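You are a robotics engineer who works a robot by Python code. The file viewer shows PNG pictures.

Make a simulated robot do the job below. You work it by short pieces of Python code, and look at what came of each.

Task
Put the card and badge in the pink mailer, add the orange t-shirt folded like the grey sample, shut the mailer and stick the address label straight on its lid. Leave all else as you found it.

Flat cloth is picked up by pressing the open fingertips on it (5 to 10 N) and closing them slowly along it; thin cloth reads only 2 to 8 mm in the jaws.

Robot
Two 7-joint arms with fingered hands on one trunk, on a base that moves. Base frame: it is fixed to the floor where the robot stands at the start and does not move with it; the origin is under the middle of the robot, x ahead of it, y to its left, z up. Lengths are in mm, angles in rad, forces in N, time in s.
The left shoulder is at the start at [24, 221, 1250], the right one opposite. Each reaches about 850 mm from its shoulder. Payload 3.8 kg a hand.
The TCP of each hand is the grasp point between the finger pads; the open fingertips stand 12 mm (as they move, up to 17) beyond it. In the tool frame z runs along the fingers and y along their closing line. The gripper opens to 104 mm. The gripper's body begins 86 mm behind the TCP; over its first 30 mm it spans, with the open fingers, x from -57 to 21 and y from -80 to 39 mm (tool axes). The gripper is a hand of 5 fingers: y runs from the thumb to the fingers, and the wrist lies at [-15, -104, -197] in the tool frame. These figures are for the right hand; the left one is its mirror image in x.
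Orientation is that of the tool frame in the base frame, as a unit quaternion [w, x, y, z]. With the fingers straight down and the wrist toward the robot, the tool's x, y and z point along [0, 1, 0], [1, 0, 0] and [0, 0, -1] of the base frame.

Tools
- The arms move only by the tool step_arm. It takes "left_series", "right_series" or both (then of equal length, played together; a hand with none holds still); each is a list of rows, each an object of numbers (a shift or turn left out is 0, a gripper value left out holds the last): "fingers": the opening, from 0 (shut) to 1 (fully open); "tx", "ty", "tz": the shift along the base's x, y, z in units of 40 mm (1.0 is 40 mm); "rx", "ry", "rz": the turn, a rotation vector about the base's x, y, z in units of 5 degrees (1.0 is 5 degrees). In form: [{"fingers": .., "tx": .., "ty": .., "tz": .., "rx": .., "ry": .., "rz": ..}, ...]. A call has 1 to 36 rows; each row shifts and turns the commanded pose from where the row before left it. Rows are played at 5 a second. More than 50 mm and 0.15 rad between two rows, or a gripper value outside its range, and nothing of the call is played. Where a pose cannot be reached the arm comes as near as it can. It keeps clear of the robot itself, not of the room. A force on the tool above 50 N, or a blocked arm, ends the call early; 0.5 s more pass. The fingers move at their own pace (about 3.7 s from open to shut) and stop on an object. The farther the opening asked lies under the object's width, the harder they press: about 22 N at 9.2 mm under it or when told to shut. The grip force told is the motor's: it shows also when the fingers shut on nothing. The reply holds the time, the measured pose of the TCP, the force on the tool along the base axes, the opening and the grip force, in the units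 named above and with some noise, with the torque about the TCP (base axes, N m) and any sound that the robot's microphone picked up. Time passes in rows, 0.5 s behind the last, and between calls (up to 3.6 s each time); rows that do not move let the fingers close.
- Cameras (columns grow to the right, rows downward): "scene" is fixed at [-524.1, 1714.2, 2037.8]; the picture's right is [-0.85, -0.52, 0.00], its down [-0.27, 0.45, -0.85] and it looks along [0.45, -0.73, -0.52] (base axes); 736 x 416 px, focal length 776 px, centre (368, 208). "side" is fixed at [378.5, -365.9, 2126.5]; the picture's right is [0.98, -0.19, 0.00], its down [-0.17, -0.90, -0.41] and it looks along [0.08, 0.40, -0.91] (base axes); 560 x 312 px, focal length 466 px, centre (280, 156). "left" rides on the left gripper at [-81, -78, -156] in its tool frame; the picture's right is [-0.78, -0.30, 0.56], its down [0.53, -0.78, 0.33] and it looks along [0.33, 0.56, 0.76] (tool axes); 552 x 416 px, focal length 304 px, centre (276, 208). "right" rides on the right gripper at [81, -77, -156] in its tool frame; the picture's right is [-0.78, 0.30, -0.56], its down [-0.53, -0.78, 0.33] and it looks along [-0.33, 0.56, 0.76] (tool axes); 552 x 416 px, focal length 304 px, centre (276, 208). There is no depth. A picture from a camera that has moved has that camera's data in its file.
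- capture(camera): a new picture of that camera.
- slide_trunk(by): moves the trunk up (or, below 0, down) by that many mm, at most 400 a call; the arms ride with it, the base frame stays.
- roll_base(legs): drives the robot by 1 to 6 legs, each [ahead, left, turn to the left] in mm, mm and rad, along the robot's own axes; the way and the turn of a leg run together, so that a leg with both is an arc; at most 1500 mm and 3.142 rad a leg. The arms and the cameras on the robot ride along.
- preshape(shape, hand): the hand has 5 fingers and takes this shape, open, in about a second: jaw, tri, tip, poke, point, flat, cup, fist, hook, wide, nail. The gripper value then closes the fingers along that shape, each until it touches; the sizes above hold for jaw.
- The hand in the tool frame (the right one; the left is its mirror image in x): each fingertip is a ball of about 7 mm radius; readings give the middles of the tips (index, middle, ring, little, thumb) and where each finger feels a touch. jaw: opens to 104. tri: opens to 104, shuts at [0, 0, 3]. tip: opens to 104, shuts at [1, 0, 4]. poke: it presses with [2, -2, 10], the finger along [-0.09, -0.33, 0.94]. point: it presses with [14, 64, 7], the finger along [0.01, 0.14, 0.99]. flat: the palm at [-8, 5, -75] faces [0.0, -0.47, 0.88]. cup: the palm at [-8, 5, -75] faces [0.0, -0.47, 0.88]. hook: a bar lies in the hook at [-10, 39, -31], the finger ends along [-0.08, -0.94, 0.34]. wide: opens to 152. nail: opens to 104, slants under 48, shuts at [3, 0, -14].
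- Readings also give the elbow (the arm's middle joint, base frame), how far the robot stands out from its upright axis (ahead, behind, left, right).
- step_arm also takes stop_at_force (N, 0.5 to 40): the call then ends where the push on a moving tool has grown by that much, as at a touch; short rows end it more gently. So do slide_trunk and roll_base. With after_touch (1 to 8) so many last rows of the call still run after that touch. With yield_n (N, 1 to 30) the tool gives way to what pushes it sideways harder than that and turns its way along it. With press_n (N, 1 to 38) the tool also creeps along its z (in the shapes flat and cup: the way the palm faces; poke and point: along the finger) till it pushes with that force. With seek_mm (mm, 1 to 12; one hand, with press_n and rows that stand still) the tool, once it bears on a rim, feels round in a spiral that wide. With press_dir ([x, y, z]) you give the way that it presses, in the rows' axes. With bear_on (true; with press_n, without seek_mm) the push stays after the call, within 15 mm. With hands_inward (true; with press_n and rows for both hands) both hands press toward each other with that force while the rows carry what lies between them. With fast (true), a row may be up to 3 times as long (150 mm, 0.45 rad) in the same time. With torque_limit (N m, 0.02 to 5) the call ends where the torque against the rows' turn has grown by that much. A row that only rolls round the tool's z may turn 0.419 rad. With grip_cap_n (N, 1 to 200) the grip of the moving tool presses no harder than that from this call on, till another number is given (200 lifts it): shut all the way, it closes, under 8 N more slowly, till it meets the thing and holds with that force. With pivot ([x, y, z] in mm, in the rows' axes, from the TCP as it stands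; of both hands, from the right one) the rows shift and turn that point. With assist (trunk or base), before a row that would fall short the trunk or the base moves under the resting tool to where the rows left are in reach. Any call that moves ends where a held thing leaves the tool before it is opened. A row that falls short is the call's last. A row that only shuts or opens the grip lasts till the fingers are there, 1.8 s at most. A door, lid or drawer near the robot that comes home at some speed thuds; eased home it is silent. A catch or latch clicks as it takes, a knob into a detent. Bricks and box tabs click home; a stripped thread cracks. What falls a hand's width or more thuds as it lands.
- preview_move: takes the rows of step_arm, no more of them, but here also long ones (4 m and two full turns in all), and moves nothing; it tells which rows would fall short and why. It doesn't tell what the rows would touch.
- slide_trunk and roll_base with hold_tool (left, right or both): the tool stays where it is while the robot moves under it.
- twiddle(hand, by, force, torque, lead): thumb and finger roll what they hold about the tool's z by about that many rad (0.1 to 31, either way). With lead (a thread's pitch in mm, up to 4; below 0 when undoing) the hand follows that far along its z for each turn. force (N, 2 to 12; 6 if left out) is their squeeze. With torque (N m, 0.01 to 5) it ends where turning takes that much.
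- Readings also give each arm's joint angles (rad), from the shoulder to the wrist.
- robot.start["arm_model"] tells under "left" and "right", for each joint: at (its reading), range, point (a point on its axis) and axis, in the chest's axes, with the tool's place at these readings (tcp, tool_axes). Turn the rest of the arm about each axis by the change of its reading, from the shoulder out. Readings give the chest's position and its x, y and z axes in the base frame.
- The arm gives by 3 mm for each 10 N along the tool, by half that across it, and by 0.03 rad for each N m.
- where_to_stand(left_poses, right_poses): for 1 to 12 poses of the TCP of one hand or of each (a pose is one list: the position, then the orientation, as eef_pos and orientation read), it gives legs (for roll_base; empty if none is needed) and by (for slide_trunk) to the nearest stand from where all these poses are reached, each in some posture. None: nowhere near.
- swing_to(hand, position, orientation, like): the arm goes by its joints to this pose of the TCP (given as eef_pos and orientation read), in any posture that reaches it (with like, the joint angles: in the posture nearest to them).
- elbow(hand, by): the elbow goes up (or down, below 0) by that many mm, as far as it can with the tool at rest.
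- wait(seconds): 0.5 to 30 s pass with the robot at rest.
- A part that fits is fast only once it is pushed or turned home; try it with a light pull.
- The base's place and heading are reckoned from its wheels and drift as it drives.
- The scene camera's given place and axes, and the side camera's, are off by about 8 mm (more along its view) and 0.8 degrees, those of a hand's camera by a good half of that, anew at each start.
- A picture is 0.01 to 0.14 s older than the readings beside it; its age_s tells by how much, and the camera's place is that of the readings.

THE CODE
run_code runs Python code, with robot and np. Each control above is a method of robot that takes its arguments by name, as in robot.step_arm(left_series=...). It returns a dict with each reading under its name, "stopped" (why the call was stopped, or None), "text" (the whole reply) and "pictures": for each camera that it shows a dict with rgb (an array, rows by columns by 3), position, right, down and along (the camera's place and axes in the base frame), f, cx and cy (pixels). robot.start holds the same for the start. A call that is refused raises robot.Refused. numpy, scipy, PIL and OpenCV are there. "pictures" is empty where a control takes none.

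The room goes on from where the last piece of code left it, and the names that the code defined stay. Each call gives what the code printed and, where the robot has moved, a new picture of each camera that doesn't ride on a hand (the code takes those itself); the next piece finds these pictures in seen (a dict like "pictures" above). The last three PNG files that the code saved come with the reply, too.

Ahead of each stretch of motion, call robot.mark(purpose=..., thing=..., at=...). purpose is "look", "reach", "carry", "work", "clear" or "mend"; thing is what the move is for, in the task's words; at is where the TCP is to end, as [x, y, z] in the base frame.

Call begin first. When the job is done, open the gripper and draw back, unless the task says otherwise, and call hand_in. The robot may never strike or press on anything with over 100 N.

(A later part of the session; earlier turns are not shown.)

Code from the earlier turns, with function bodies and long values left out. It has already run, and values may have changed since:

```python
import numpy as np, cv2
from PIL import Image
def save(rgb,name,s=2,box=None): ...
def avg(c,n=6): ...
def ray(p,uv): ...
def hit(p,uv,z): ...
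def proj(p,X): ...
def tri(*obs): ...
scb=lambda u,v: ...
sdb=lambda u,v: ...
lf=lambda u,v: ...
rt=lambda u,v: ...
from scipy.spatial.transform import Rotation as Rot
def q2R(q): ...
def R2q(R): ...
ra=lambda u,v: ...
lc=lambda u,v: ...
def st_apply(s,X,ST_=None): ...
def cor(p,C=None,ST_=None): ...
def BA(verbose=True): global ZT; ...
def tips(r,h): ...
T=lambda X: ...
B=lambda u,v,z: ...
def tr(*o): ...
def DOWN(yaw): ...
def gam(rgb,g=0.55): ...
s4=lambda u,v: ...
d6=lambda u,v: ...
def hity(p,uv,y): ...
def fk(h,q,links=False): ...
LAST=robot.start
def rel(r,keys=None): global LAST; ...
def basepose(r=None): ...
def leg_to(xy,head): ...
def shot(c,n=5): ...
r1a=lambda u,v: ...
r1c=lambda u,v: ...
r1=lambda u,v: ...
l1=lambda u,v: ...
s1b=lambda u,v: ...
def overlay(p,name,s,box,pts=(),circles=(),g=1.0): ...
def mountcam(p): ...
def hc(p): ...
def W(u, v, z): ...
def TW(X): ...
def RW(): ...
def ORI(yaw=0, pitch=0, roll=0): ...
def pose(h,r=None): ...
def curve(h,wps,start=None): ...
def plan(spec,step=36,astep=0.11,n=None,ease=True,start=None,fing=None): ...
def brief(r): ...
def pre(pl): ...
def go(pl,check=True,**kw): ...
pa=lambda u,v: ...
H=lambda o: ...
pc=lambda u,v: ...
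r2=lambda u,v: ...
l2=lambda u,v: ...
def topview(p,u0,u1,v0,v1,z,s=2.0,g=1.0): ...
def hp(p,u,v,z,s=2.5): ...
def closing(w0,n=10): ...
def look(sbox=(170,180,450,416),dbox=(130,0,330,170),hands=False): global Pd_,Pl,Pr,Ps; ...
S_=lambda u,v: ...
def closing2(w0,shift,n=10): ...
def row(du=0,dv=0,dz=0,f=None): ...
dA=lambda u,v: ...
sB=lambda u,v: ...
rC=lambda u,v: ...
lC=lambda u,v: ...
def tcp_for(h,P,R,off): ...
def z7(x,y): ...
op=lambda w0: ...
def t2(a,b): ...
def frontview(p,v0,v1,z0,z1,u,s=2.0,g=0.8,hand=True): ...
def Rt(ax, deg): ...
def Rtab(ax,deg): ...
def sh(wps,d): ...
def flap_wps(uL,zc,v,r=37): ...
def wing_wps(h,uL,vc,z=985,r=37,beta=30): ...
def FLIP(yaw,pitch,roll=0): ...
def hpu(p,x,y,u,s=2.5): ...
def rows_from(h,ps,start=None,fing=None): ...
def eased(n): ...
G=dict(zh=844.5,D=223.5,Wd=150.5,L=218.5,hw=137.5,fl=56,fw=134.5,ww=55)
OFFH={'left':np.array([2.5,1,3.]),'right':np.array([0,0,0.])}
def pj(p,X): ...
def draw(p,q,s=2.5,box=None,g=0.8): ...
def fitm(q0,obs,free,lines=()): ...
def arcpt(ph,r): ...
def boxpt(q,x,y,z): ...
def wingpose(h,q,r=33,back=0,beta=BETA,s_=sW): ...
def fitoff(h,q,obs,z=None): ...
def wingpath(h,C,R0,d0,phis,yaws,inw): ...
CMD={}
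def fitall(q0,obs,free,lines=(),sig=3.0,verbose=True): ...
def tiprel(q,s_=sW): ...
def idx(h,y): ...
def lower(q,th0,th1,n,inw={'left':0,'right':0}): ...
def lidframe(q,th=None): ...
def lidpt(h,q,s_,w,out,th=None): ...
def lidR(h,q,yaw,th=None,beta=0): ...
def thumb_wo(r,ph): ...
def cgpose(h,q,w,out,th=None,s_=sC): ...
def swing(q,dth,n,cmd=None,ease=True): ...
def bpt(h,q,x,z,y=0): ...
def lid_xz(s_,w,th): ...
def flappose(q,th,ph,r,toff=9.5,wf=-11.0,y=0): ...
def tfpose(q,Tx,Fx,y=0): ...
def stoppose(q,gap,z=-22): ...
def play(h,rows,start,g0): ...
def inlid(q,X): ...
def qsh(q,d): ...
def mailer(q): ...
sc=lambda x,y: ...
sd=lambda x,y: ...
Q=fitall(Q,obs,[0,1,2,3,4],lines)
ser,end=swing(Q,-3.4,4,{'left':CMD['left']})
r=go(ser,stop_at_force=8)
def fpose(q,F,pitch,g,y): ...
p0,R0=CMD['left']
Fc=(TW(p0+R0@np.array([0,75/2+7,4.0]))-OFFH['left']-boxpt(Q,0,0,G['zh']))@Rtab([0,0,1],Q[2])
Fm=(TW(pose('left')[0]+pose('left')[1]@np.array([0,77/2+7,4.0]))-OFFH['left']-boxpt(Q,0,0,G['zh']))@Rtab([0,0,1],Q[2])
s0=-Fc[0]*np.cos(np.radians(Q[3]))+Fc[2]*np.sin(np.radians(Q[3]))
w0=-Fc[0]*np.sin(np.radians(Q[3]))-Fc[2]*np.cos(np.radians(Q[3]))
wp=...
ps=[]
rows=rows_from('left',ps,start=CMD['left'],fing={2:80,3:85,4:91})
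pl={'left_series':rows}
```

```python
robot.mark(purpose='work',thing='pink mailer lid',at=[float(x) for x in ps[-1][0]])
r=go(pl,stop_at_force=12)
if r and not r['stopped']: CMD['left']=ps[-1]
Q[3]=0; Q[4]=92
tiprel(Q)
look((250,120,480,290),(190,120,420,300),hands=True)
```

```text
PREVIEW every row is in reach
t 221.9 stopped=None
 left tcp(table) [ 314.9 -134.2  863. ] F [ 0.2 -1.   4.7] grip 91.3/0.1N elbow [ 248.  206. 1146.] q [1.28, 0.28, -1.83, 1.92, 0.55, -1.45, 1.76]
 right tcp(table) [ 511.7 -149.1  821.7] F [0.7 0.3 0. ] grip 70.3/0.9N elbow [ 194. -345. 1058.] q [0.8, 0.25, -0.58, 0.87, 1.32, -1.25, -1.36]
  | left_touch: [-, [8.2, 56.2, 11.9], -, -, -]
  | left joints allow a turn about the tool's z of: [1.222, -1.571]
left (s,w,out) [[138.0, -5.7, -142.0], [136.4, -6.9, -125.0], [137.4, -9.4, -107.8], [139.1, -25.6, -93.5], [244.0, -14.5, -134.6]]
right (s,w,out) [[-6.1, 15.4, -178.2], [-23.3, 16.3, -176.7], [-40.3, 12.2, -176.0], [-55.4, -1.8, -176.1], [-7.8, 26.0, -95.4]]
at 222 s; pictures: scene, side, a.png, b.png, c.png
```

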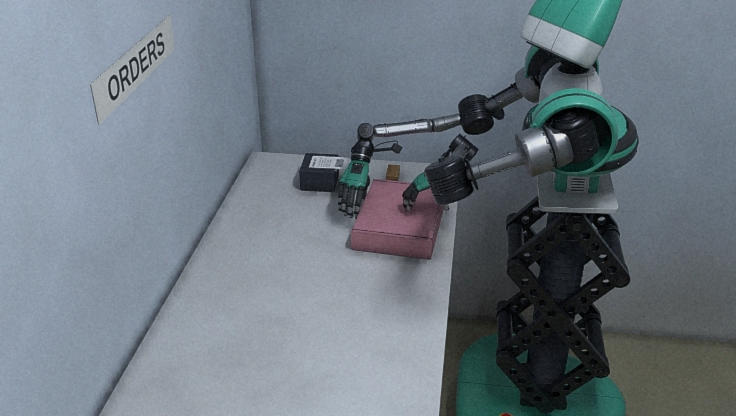

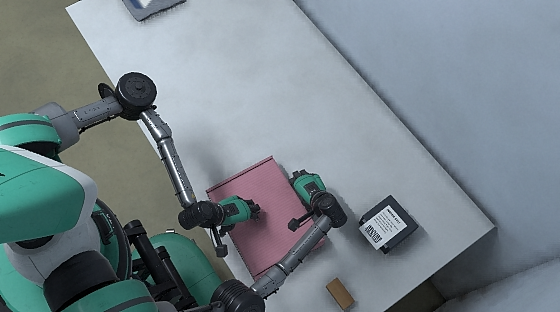

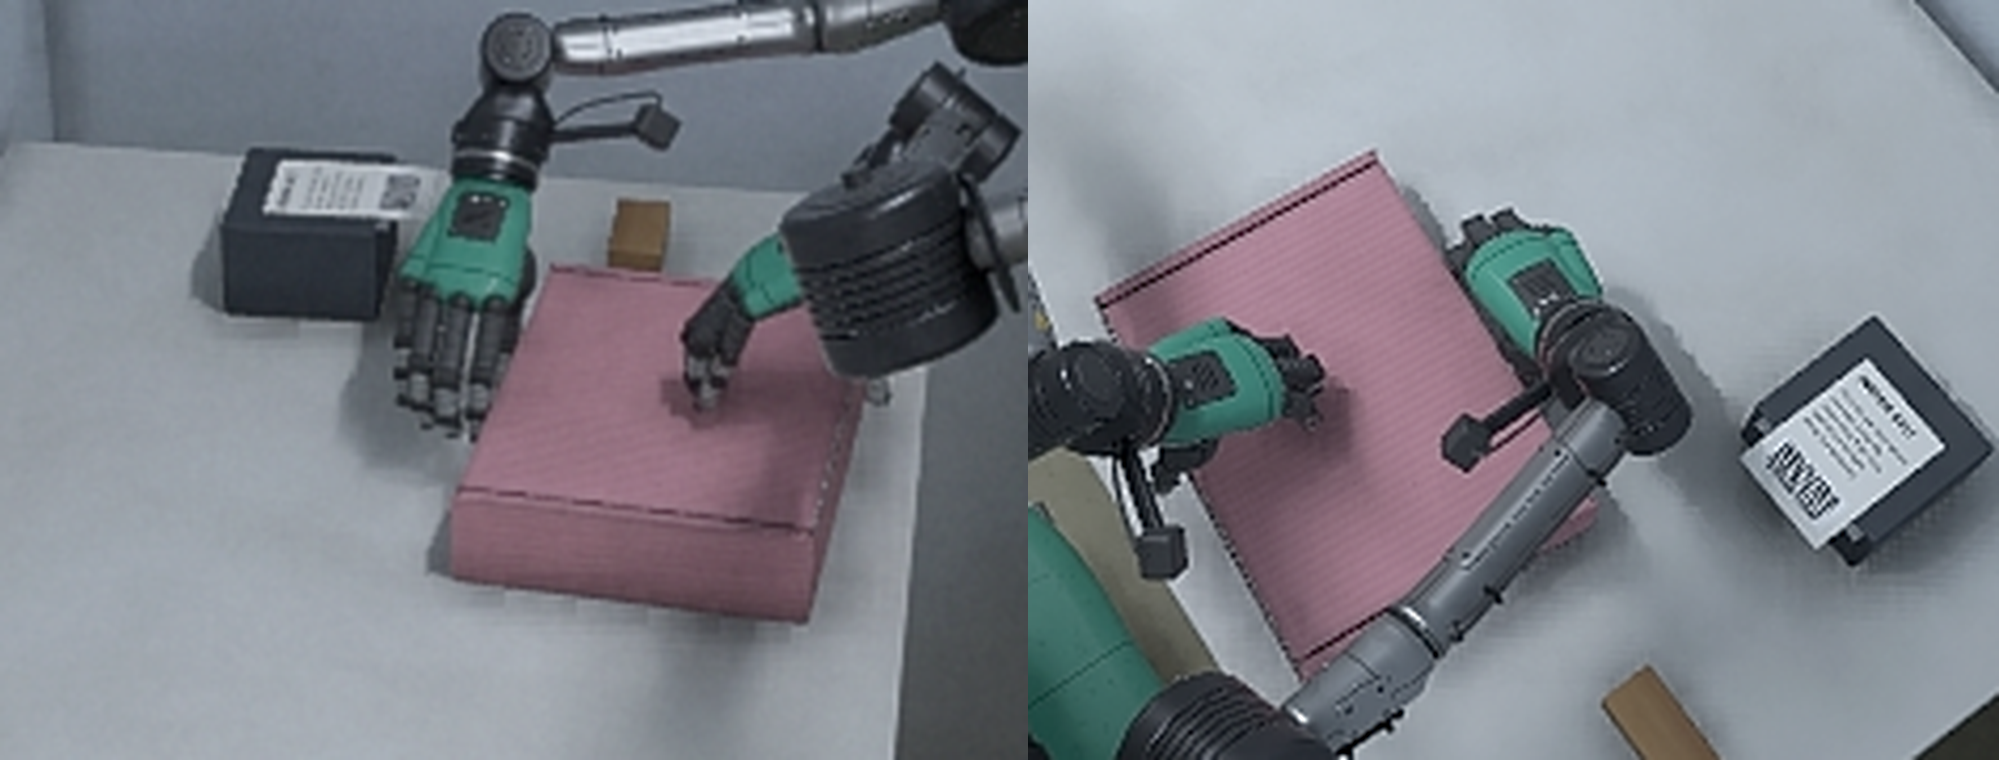

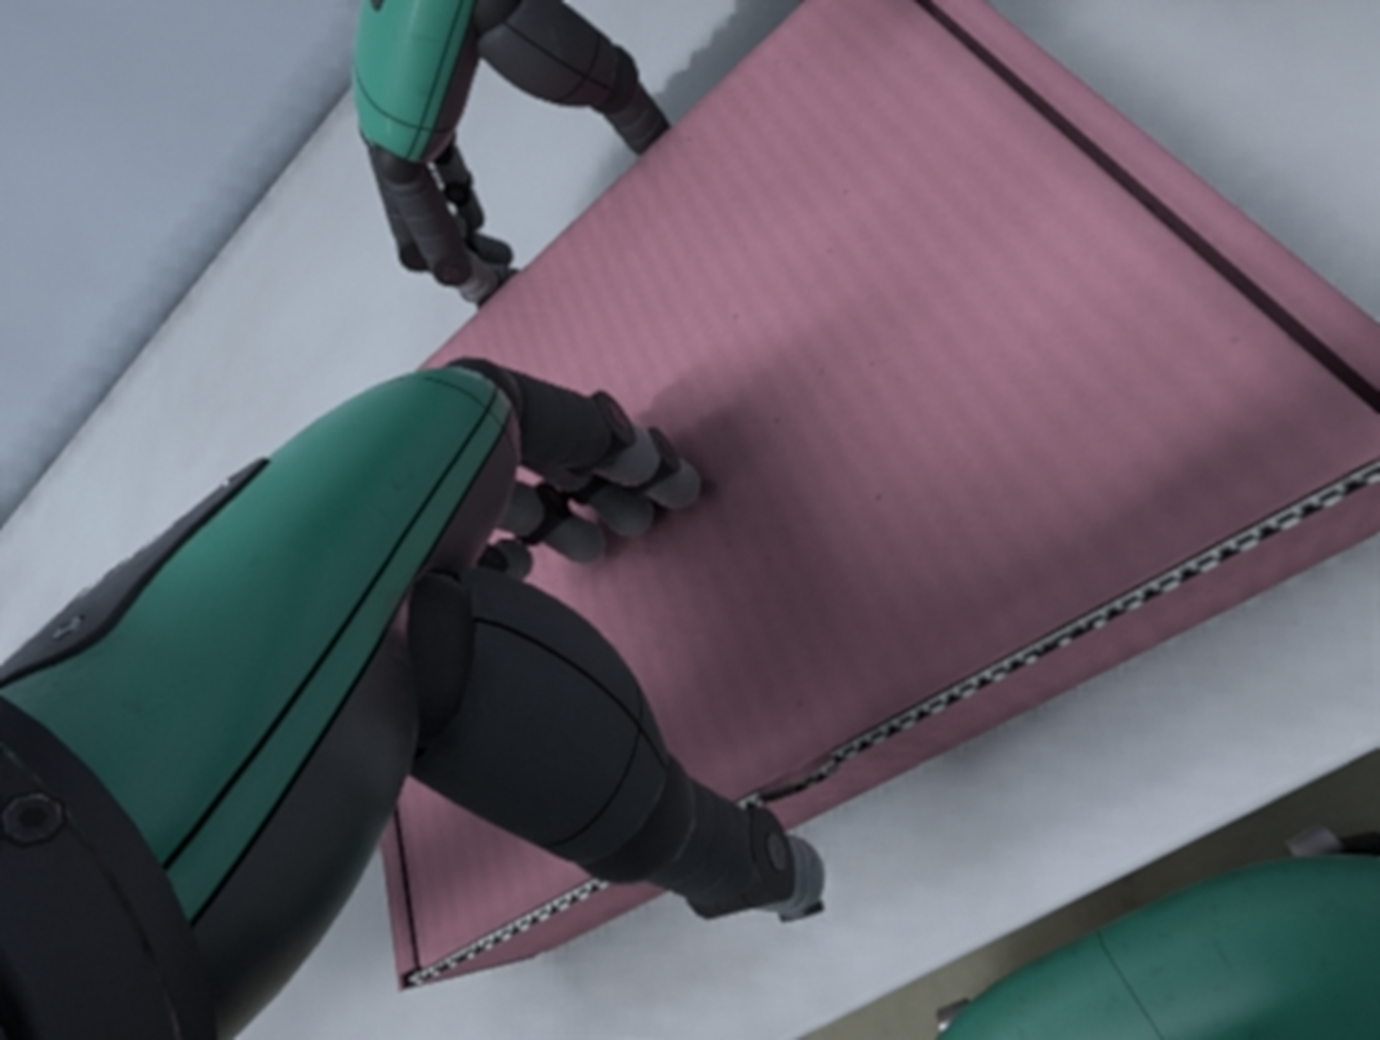

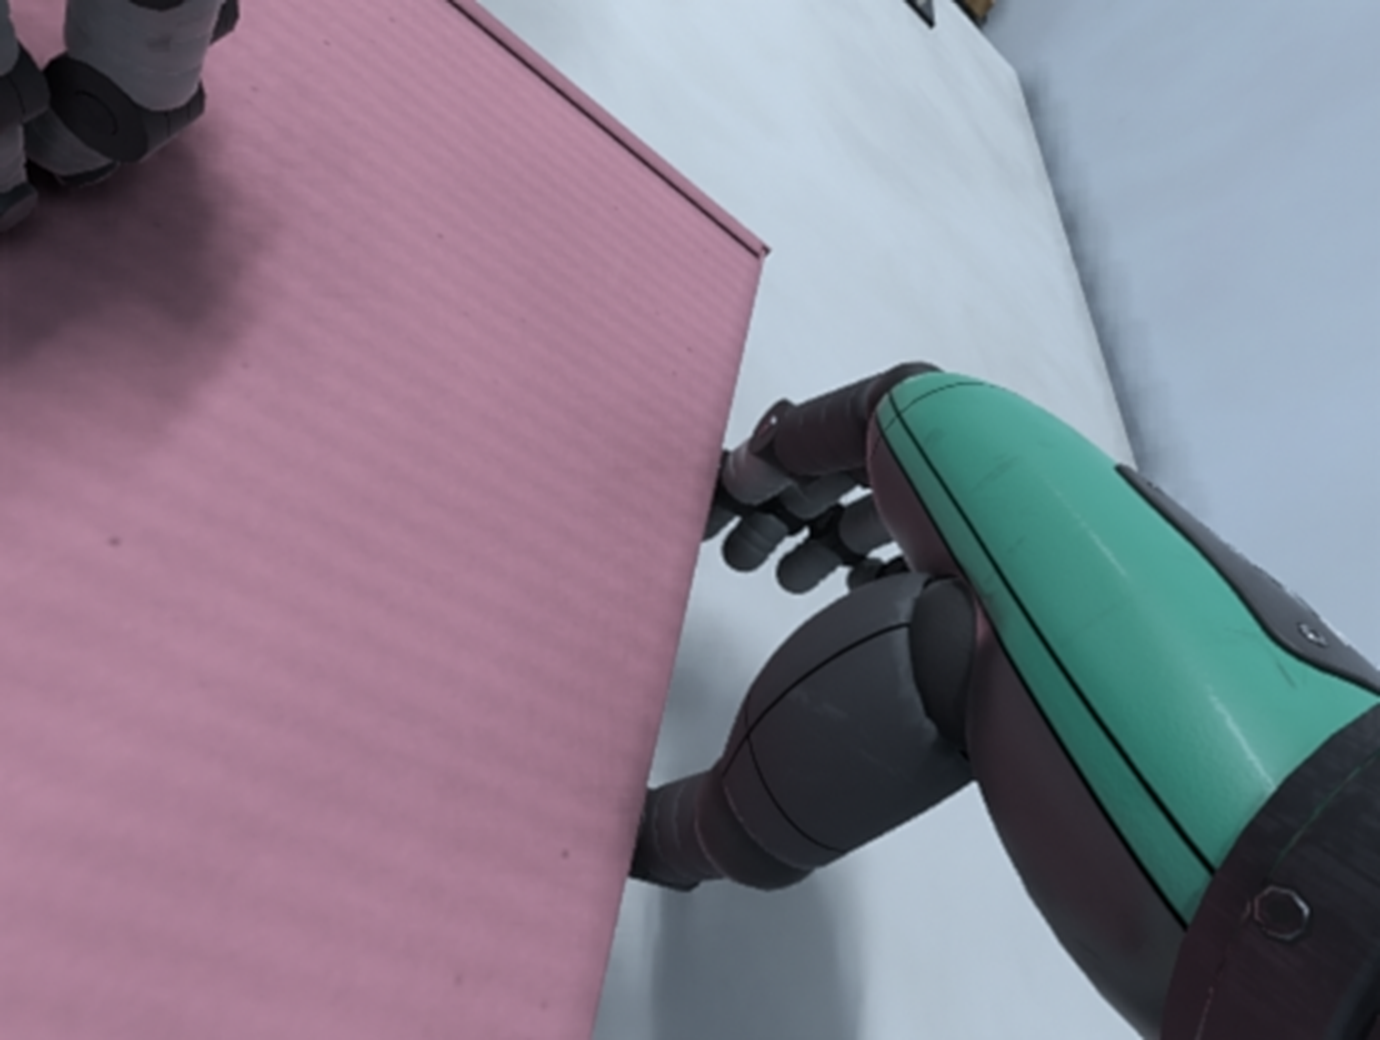

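```python
p0,R0=CMD['left']
robot.mark(purpose='work',thing='pink mailer lid',at=[float(x) for x in p0+[0,0,-3]])
r=go({'left_series':[row(0,0,-1.5),row(0,0,-1.5),{},{}]},stop_at_force=7)
if r and not r['stopped']: CMD['left']=(p0+[0,0,-3],R0)
tiprel(Q)
look((250,120,480,290),(190,120,420,300),hands=True)
```

```text
PREVIEW every row is in reach
t 222.9 stopped=None
 left tcp(table) [ 315.6 -134.4  859.9] F [ 0.6 -0.9  4.9] grip 90.3/0.1N elbow [ 248.  206. 1144.] q [1.27, 0.28, -1.84, 1.91, 0.54, -1.44, 1.76]
 right tcp(table) [ 511.7 -149.   821.7] F [ 0.4 -0.1  0.2] grip 70.3/0.9N elbow [ 194. -345. 1058.] q [0.8, 0.25, -0.58, 0.87, 1.32, -1.25, -1.36]
  | left_mean force: [0.95, -0.8, 5.07]
  | left_touch: [-, [8.9, 55.2, 12.4], -, -, -]
  | right_mean force: [0.43, 0.36, 0.05]
  | left joints allow a turn about the tool's z of: [1.222, -1.571]
left (s,w,out) [[137.3, -2.8, -142.2], [136.7, -2.9, -124.3], [136.7, -6.4, -108.0], [139.2, -24.1, -93.4], [243.3, -11.3, -134.7]]
right (s,w,out) [[-6.2, 15.4, -178.3], [-23.3, 16.3, -176.8], [-40.3, 12.2, -176.1], [-55.4, -1.8, -176.2], [-7.8, 26.0, -95.5]]
at 223 s; pictures: scene, side, a.png, b.png, c.png
```

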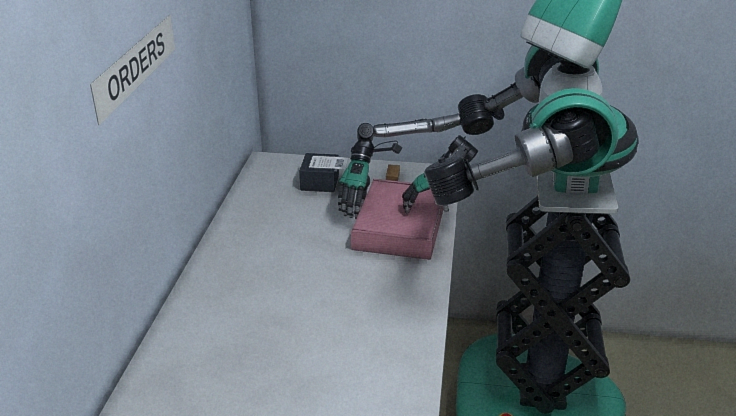

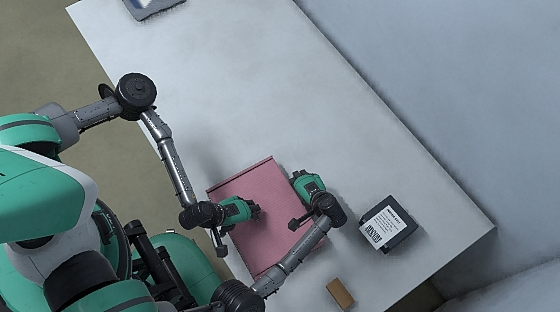

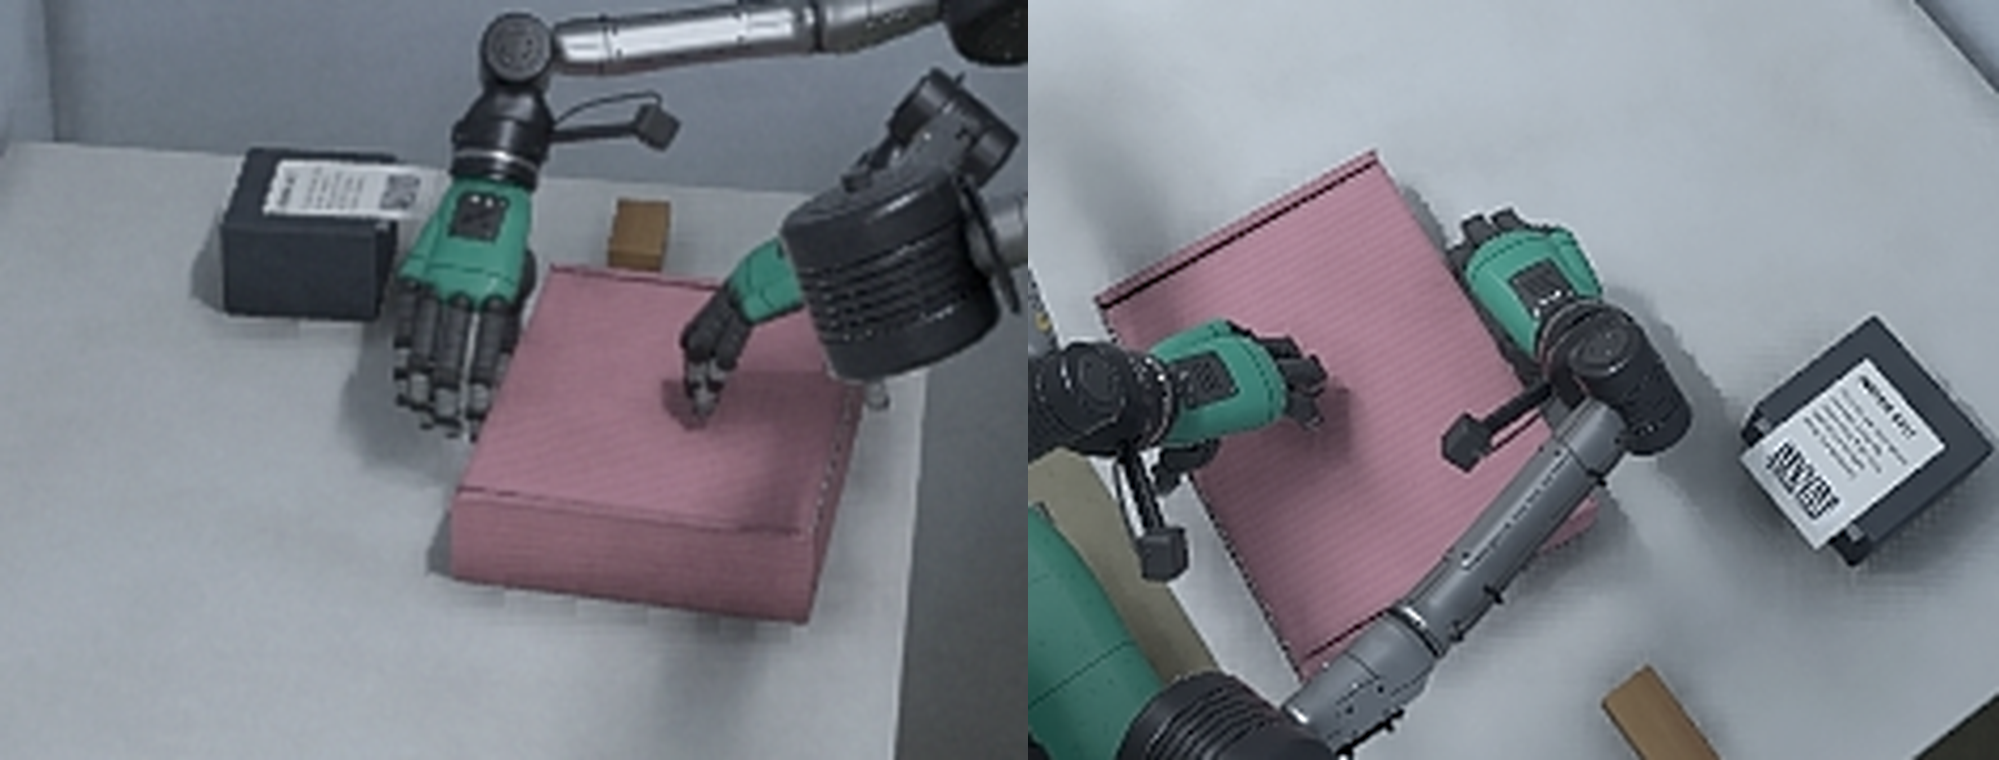

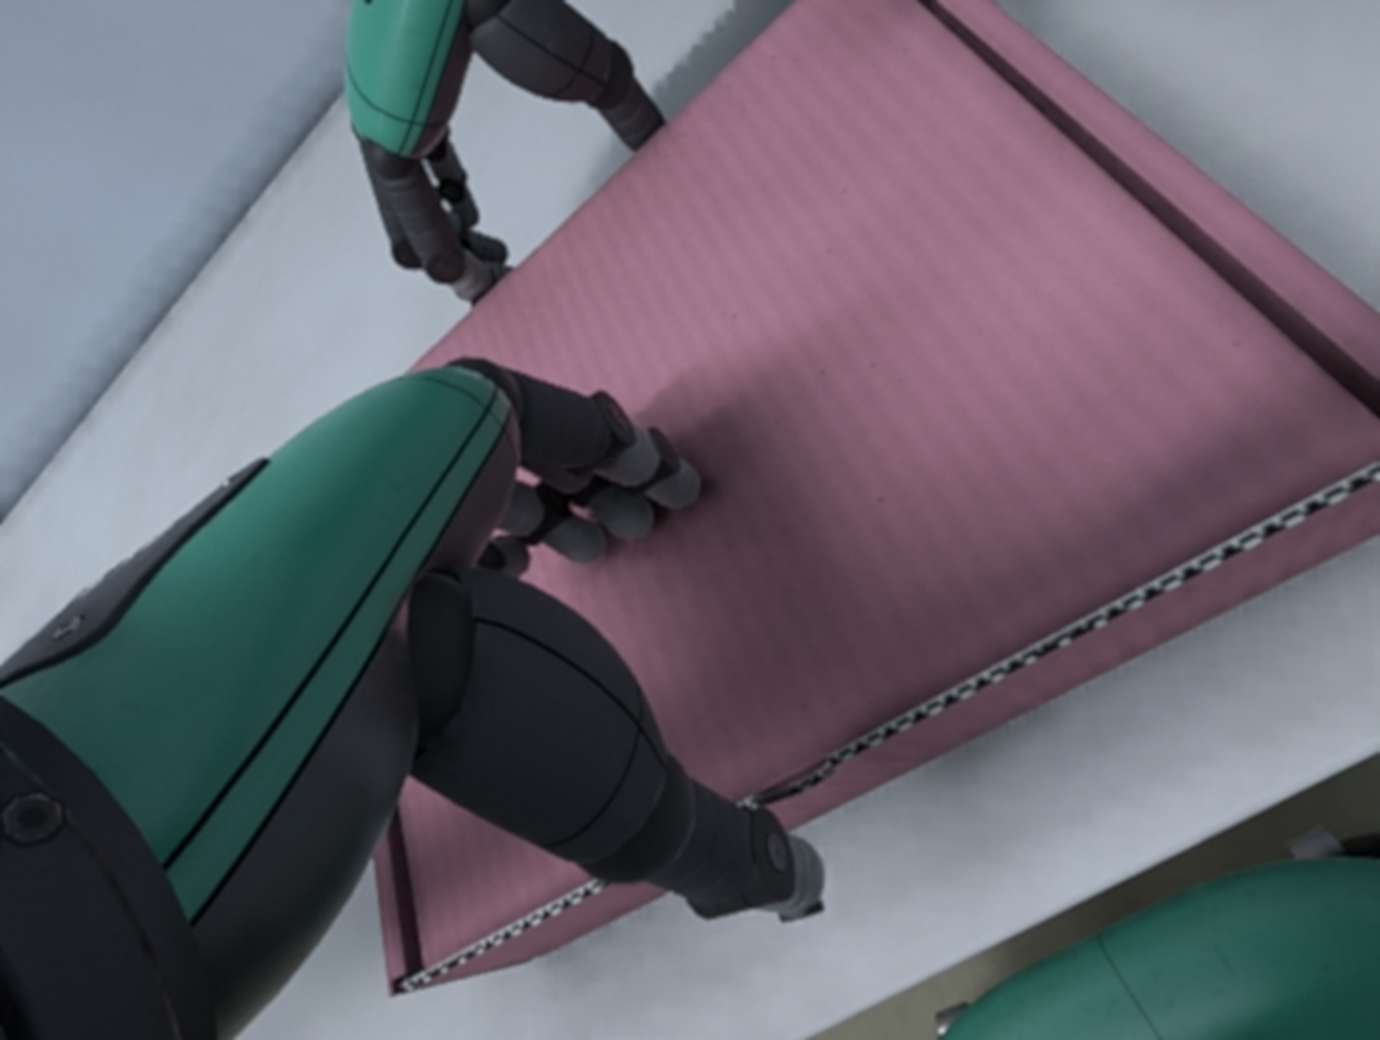

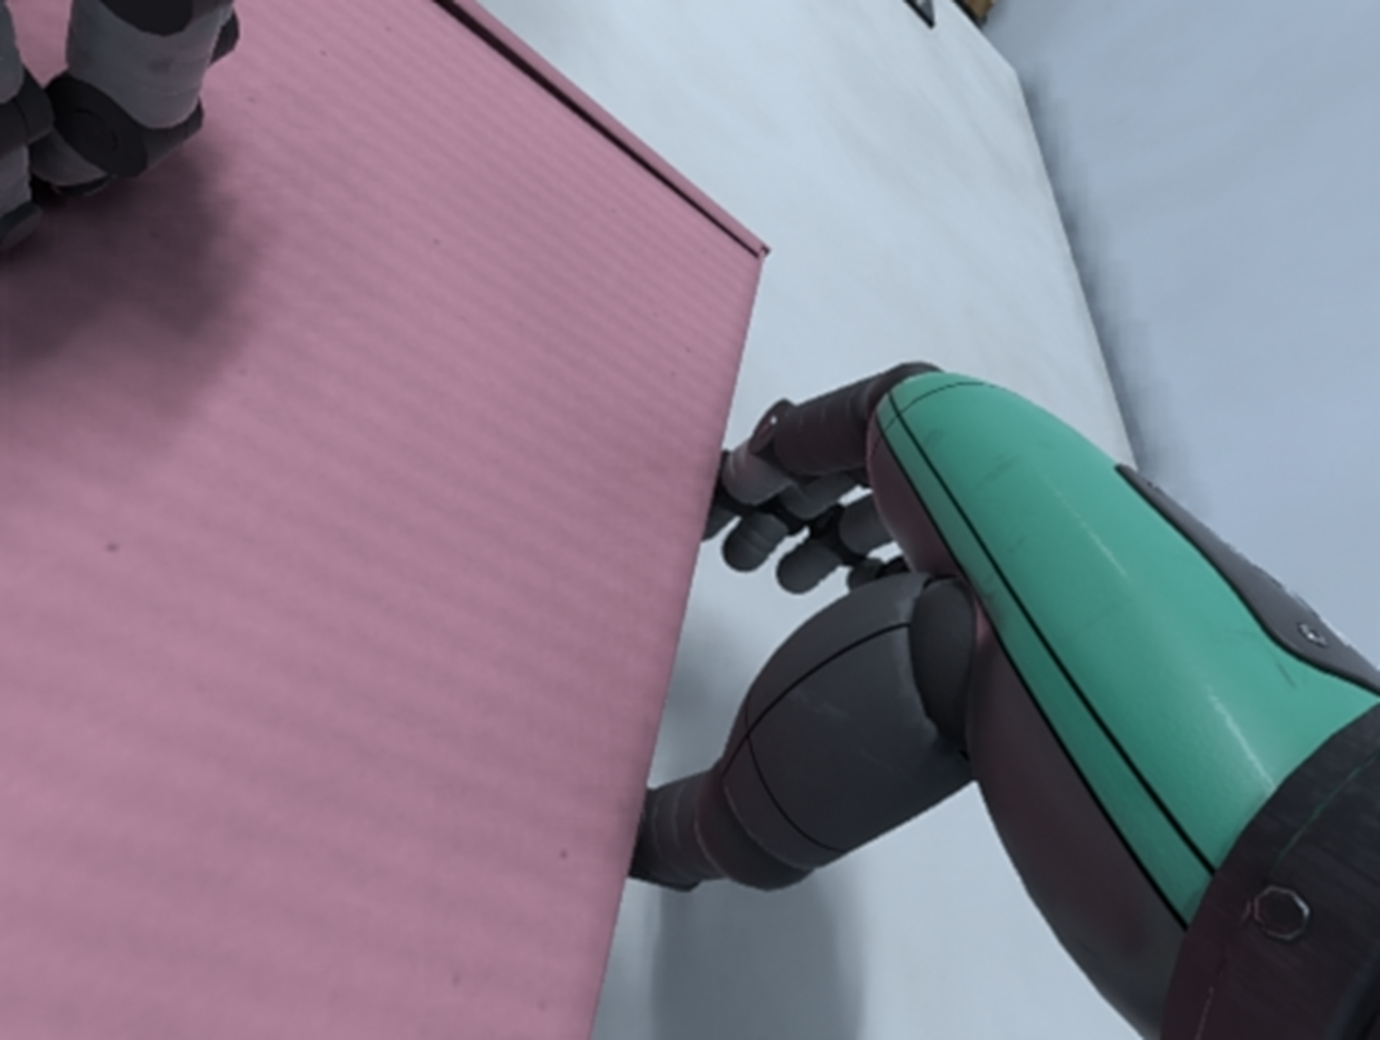

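```python
a=topview(Pd_,250,760,-480,40,845,s=2.0,g=0.85); a.save('a.png')
b=topview(Pd_,560,750,-440,-280,855,s=6.0,g=0.85); b.save('b.png')
c=Image.fromarray(gam(Ps['rgb'],0.8)).crop((290,140,370,200)); c.resize((1120,840),Image.LANCZOS).save('c.png')
print(LAST.keys())
```

```text
dict_keys(['stopped', 'text', 't', 'left_eef_pos', 'left_orientation', 'left_wrist_force', 'left_mean force', 'left_moment', 'left_grip_width', 'left_finger_force', 'left_shape', 'left_fingertips', 'left_touch', 'left_joint angles', 'left_elbow', 'right_eef_pos', 'right_orientation', 'right_wrist_force', 'right_mean force', 'right_moment', 'right_grip_width', 'right_finger_force', 'right_shape', 'right_fingertips', 'right_joint angles', 'right_elbow', "left joints allow a turn about the tool's z of", 'trunk travel left (down, up)', 'robot x, y, heading', 'stands out', 'chest position', 'chest axes', 'pictures'])
at 223 s; pictures: a.png, b.png, c.png
```

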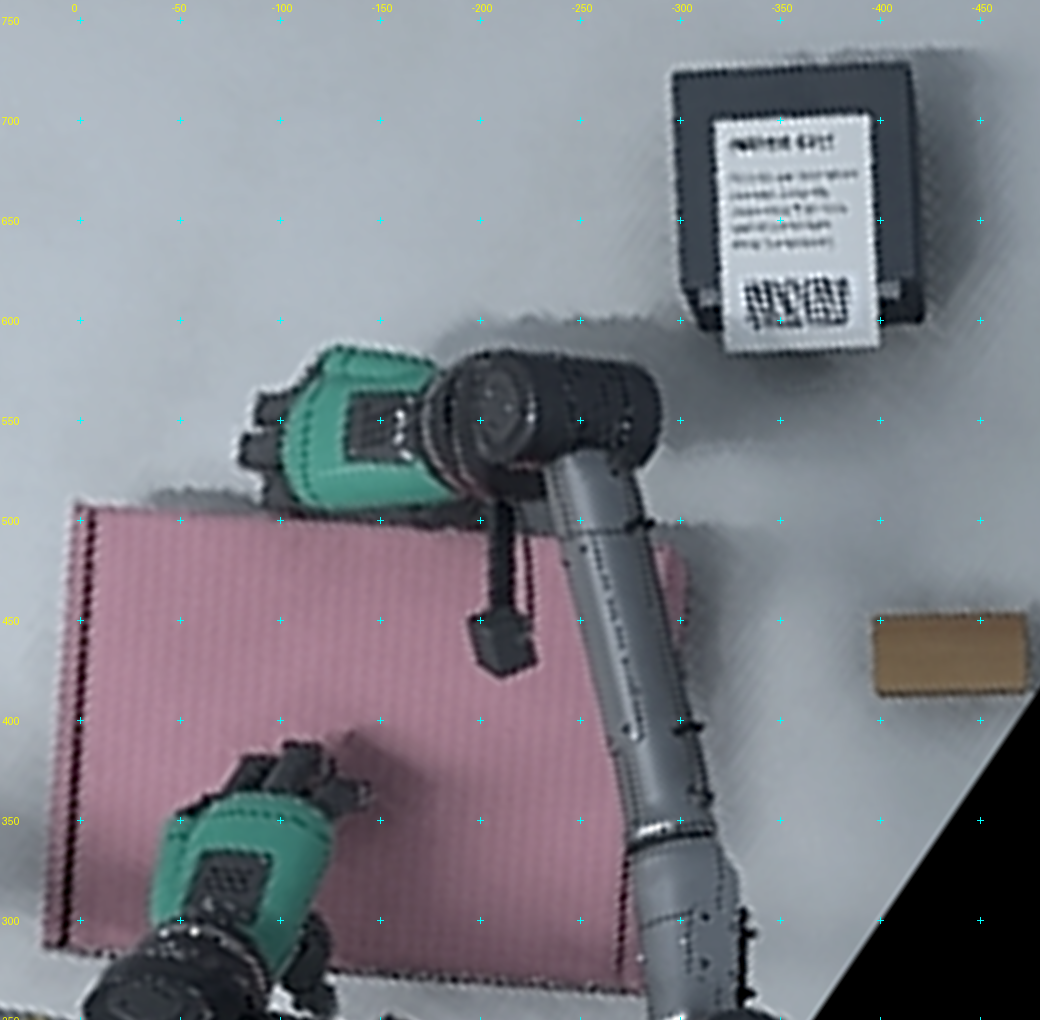

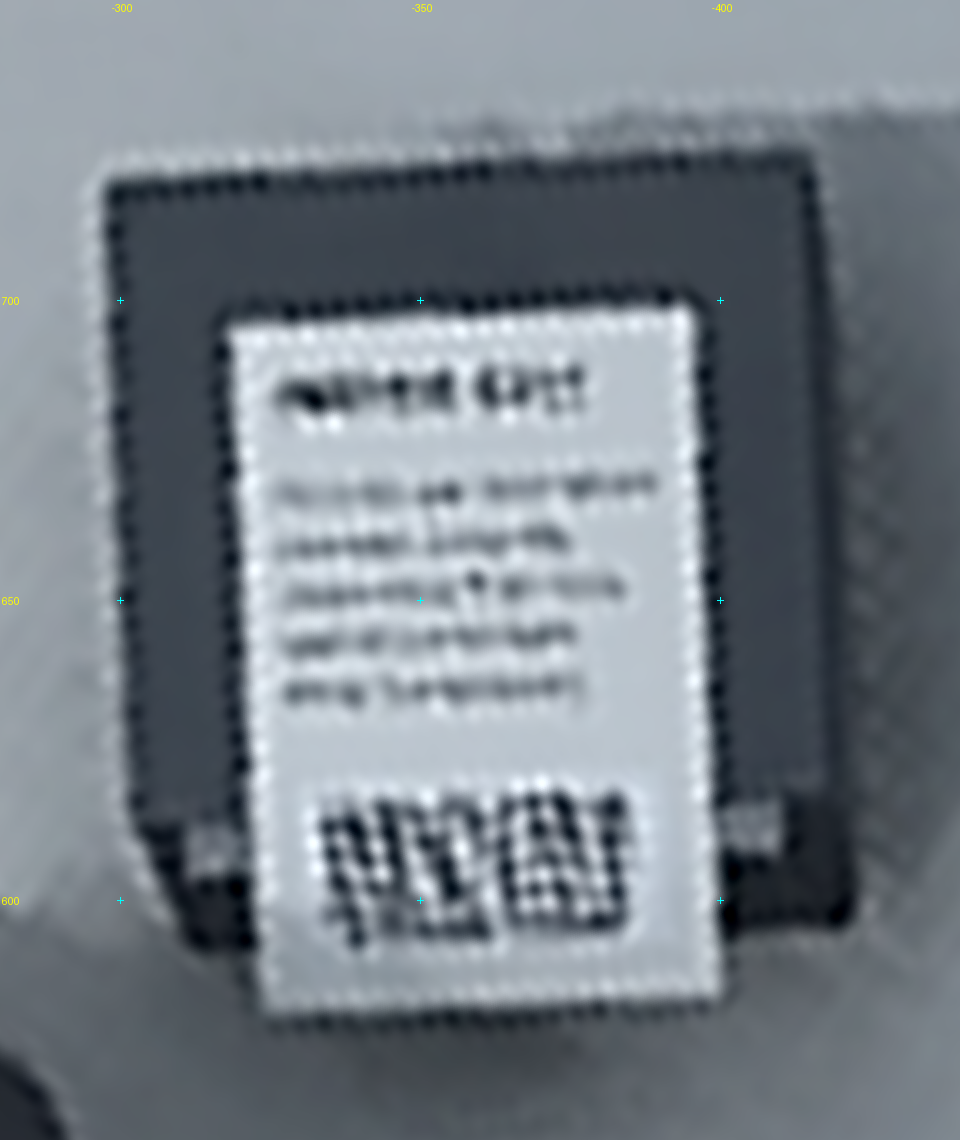

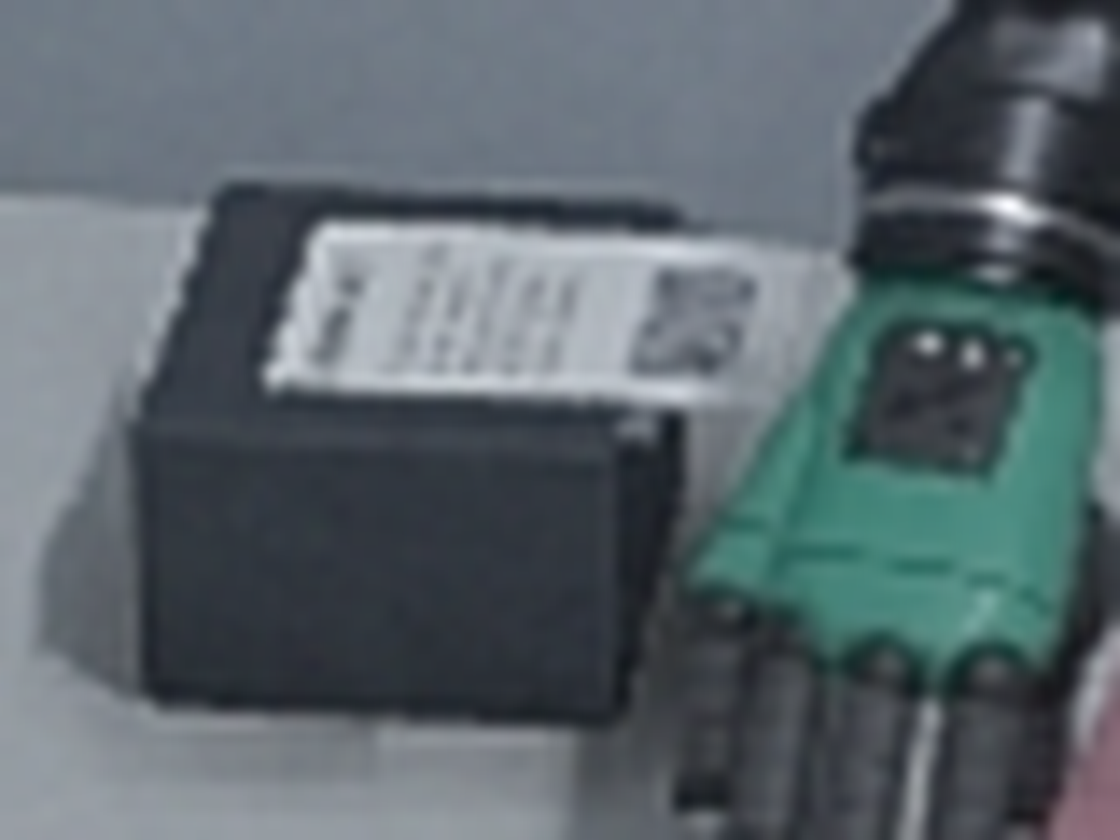

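```python
Q[0]=498.5; Q[1]=-148.5; Q[2]=-4.0; Q[3]=0
def spheres(h,g):
    S=[]
    for x,z in((6,4),(-11,4),(-28,0),(-43,-15)):
        S+= [(x,g/2+7,z,8),(x,g*0.35+30,z-25,10),(x,g*0.15+32,z-55,12)]
    S+=[(0,-g/2-7.5,3,8),(0,-g/4-35,-30,14),(-3,-g/10-45,-70,24),(-17,-5,-85,38),(-17,-50,-130,36),(-15,-104,-197,48),(81,-80,-163,24),(40,-85,-170,12)]
    S=np.array(S,float)
    if h=='left': S[:,0]*=-1
    return S
def boxd(X,c,half,yaw):
    Y=(X-np.array(c))@Rtab([0,0,1],yaw); d=np.abs(Y)-half
    return np.linalg.norm(np.maximum(d,0),axis=1)+np.minimum(d.max(1),0)
def obst(): return {'mailer':(boxpt(Q,-111,0,812),np.array([112,151,32.7]),Q[2]),'printer':((667,-359,817),np.array([61,60,38]),2.4),'block':((443,-437,792),np.array([22,39,13]),0),'table':((585,200,729.4),np.array([360,750,50]),0)}
def sim(pl,start=None,g0=None,verbose=True):
    st={h:(start or {}).get(h) or pose(h) for h in('left','right')}; g={h:(g0 or {}).get(h,LAST[h+'_grip_width']) for h in st}; tg=dict(g)
    N=max(len(v) for v in pl.values())
    for i in range(N):
        C={}; s='%2d'%i
        for h in st:
            r_=pl.get(h+'_series',[{}]*N)[i]; p,R=st[h]
            if 'fingers' in r_: tg[h]=r_['fingers']*104
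            g[h]+=np.clip(tg[h]-g[h],-5.6,5.6)
            p=p+40*np.array([r_.get(k,0) for k in('tx','ty','tz')]); R=Rot.from_rotvec(np.radians(5)*np.array([r_.get(k,0) for k in('rx','ry','rz')])).as_matrix()@R; st[h]=(p,R)
            S=spheres(h,g[h]); X=np.array([TW(p+R@l) for l in S[:,:3]])-OFFH[h]; C[h]=(X,S[:,3])
            ds={k:(boxd(X,*o)-S[:,3]) for k,o in obst().items()}; k=min(ds,key=lambda k:ds[k].min())
            s+=' | %s %s g%3.0f %s %.0f(#%d)'%(h[0],TW(p).round().tolist(),g[h],k,ds[k].min(),ds[k].argmin())
        D=np.linalg.norm(C['left'][0][:,None]-C['right'][0][None],axis=2)-C['left'][1][:,None]-C['right'][1][None]
        if verbose: print(s,'| hh %.0f'%D.min())
    return st
print(OFFH)
RG=ORI(4,58)
specs={'right':[(W(521,-152,850),ORI(80,9)),(W(530,-190,900),ORI(62,18)),(W(535,-290,915),ORI(28,40)),(W(545,-364,876),RG)],
       'left':[(W(317,-134,878),ORI(-6,-3)),(W(345,-112,912),ORI(-22,0)),(W(400,-65,930),ORI(-58,2)),(W(436,-40,925),ORI(-94,3))]}
pl=plan(specs,step=34,astep=0.12,start=CMD,fing={'right':[(0.2,36/104)],'left':[(0.2,46/104)]})
sim(pl,start=CMD); pre(pl)
```

```text
{'left': array([ 2.5, -1.9,  4.8]), 'right': array([-0.7, -0.7, -5.4])}
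 0 | l [316.0, -134.0, 869.0] g 90 mailer 4(#0) | r [517.0, -150.0, 837.0] g 70 mailer 7(#12) | hh 104
 1 | l [320.0, -132.0, 887.0] g 90 mailer 24(#3) | r [524.0, -156.0, 864.0] g 70 mailer 16(#12) | hh 106
 2 | l [330.0, -125.0, 900.0] g 90 mailer 37(#3) | r [527.0, -169.0, 883.0] g 70 mailer 29(#12) | hh 109
 3 | l [340.0, -117.0, 909.0] g 85 mailer 47(#3) | r [529.0, -182.0, 896.0] g 65 mailer 39(#12) | hh 114
 4 | l [349.0, -109.0, 914.0] g 79 mailer 53(#3) | r [531.0, -196.0, 902.0] g 59 mailer 43(#12) | hh 119
 5 | l [358.0, -101.0, 919.0] g 74 mailer 58(#3) | r [532.0, -211.0, 906.0] g 54 mailer 47(#12) | hh 126
 6 | l [367.0, -93.0, 922.0] g 68 mailer 61(#12) | r [532.0, -227.0, 909.0] g 48 mailer 50(#12) | hh 135
 7 | l [376.0, -85.0, 926.0] g 62 mailer 64(#12) | r [533.0, -244.0, 912.0] g 42 mailer 53(#12) | hh 145
 8 | l [385.0, -77.0, 928.0] g 57 mailer 67(#12) | r [533.0, -261.0, 914.0] g 37 mailer 56(#12) | hh 155
 9 | l [394.0, -70.0, 930.0] g 51 mailer 68(#12) | r [534.0, -278.0, 915.0] g 36 mailer 57(#12) | hh 165
10 | l [402.0, -63.0, 930.0] g 46 mailer 68(#12) | r [535.0, -294.0, 915.0] g 36 mailer 57(#12) | hh 174
11 | l [410.0, -58.0, 930.0] g 46 mailer 68(#12) | r [537.0, -309.0, 912.0] g 36 mailer 56(#13) | hh 178
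12 | l [417.0, -53.0, 930.0] g 46 mailer 68(#12) | r [538.0, -323.0, 906.0] g 36 mailer 53(#13) | hh 181
13 | l [423.0, -48.0, 929.0] g 46 mailer 67(#12) | r [540.0, -337.0, 898.0] g 36 mailer 51(#13) | hh 184
14 | l [429.0, -44.0, 928.0] g 46 mailer 66(#12) | r [542.0, -350.0, 889.0] g 36 mailer 51(#13) | hh 187
15 | l [434.0, -41.0, 926.0] g 46 mailer 64(#12) | r [544.0, -359.0, 880.0] g 36 mailer 40(#18) | hh 190
16 | l [436.0, -40.0, 925.0] g 46 mailer 63(#12) | r [545.0, -364.0, 876.0] g 36 mailer 31(#18) | hh 192
PREVIEW every row is in reach
at 223 s; pictures: scene, side
```

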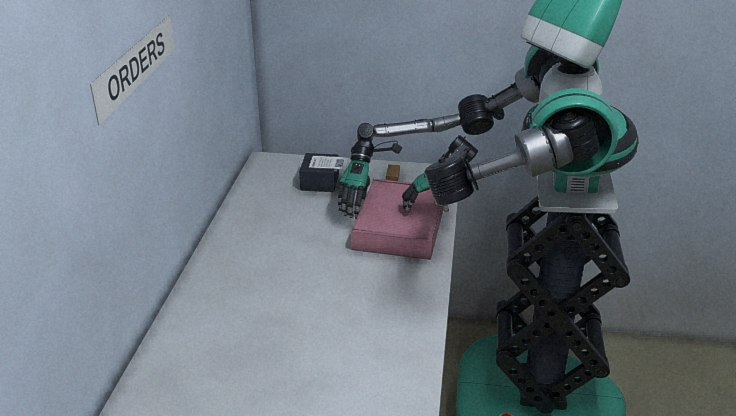

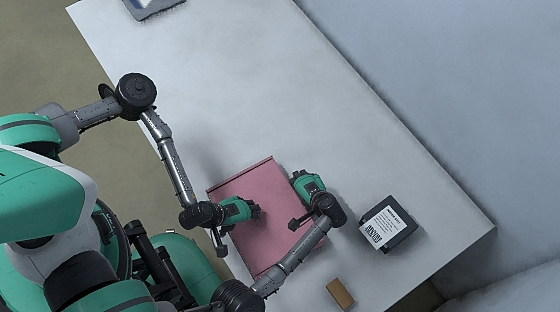

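```python
robot.mark(purpose='reach',thing='address label',at=[float(x) for x in specs['right'][-1][0]])
r=go(pl,check=False)
if r and not r['stopped']: CMD={h:specs[h][-1] for h in specs}
look((250,120,480,290),(190,120,440,310),hands=True)
```

```text
t 226.8 stopped=None
 left tcp(table) [435.9 -39.6 924.6] F [-0.1 -0.3 -0.4] grip 46.2/0.0N elbow [ 231.  296. 1202.] q [1.45, 0.61, -1.71, 1.44, 2.08, -0.88, -1.07]
 right tcp(table) [ 544.3 -363.2  875.9] F [0.1 0.1 0. ] grip 34.6/0.0N elbow [  17. -292.  959.] q [0.08, -0.02, 0.33, 1.44, 1.98, -0.44, -2.01]
  | left joints allow a turn about the tool's z of: [2.094, -0.524]
  | right joints allow a turn about the tool's z of: [0.524, -5.411]
at 227 s; pictures: scene, side, b.png, c.png
```

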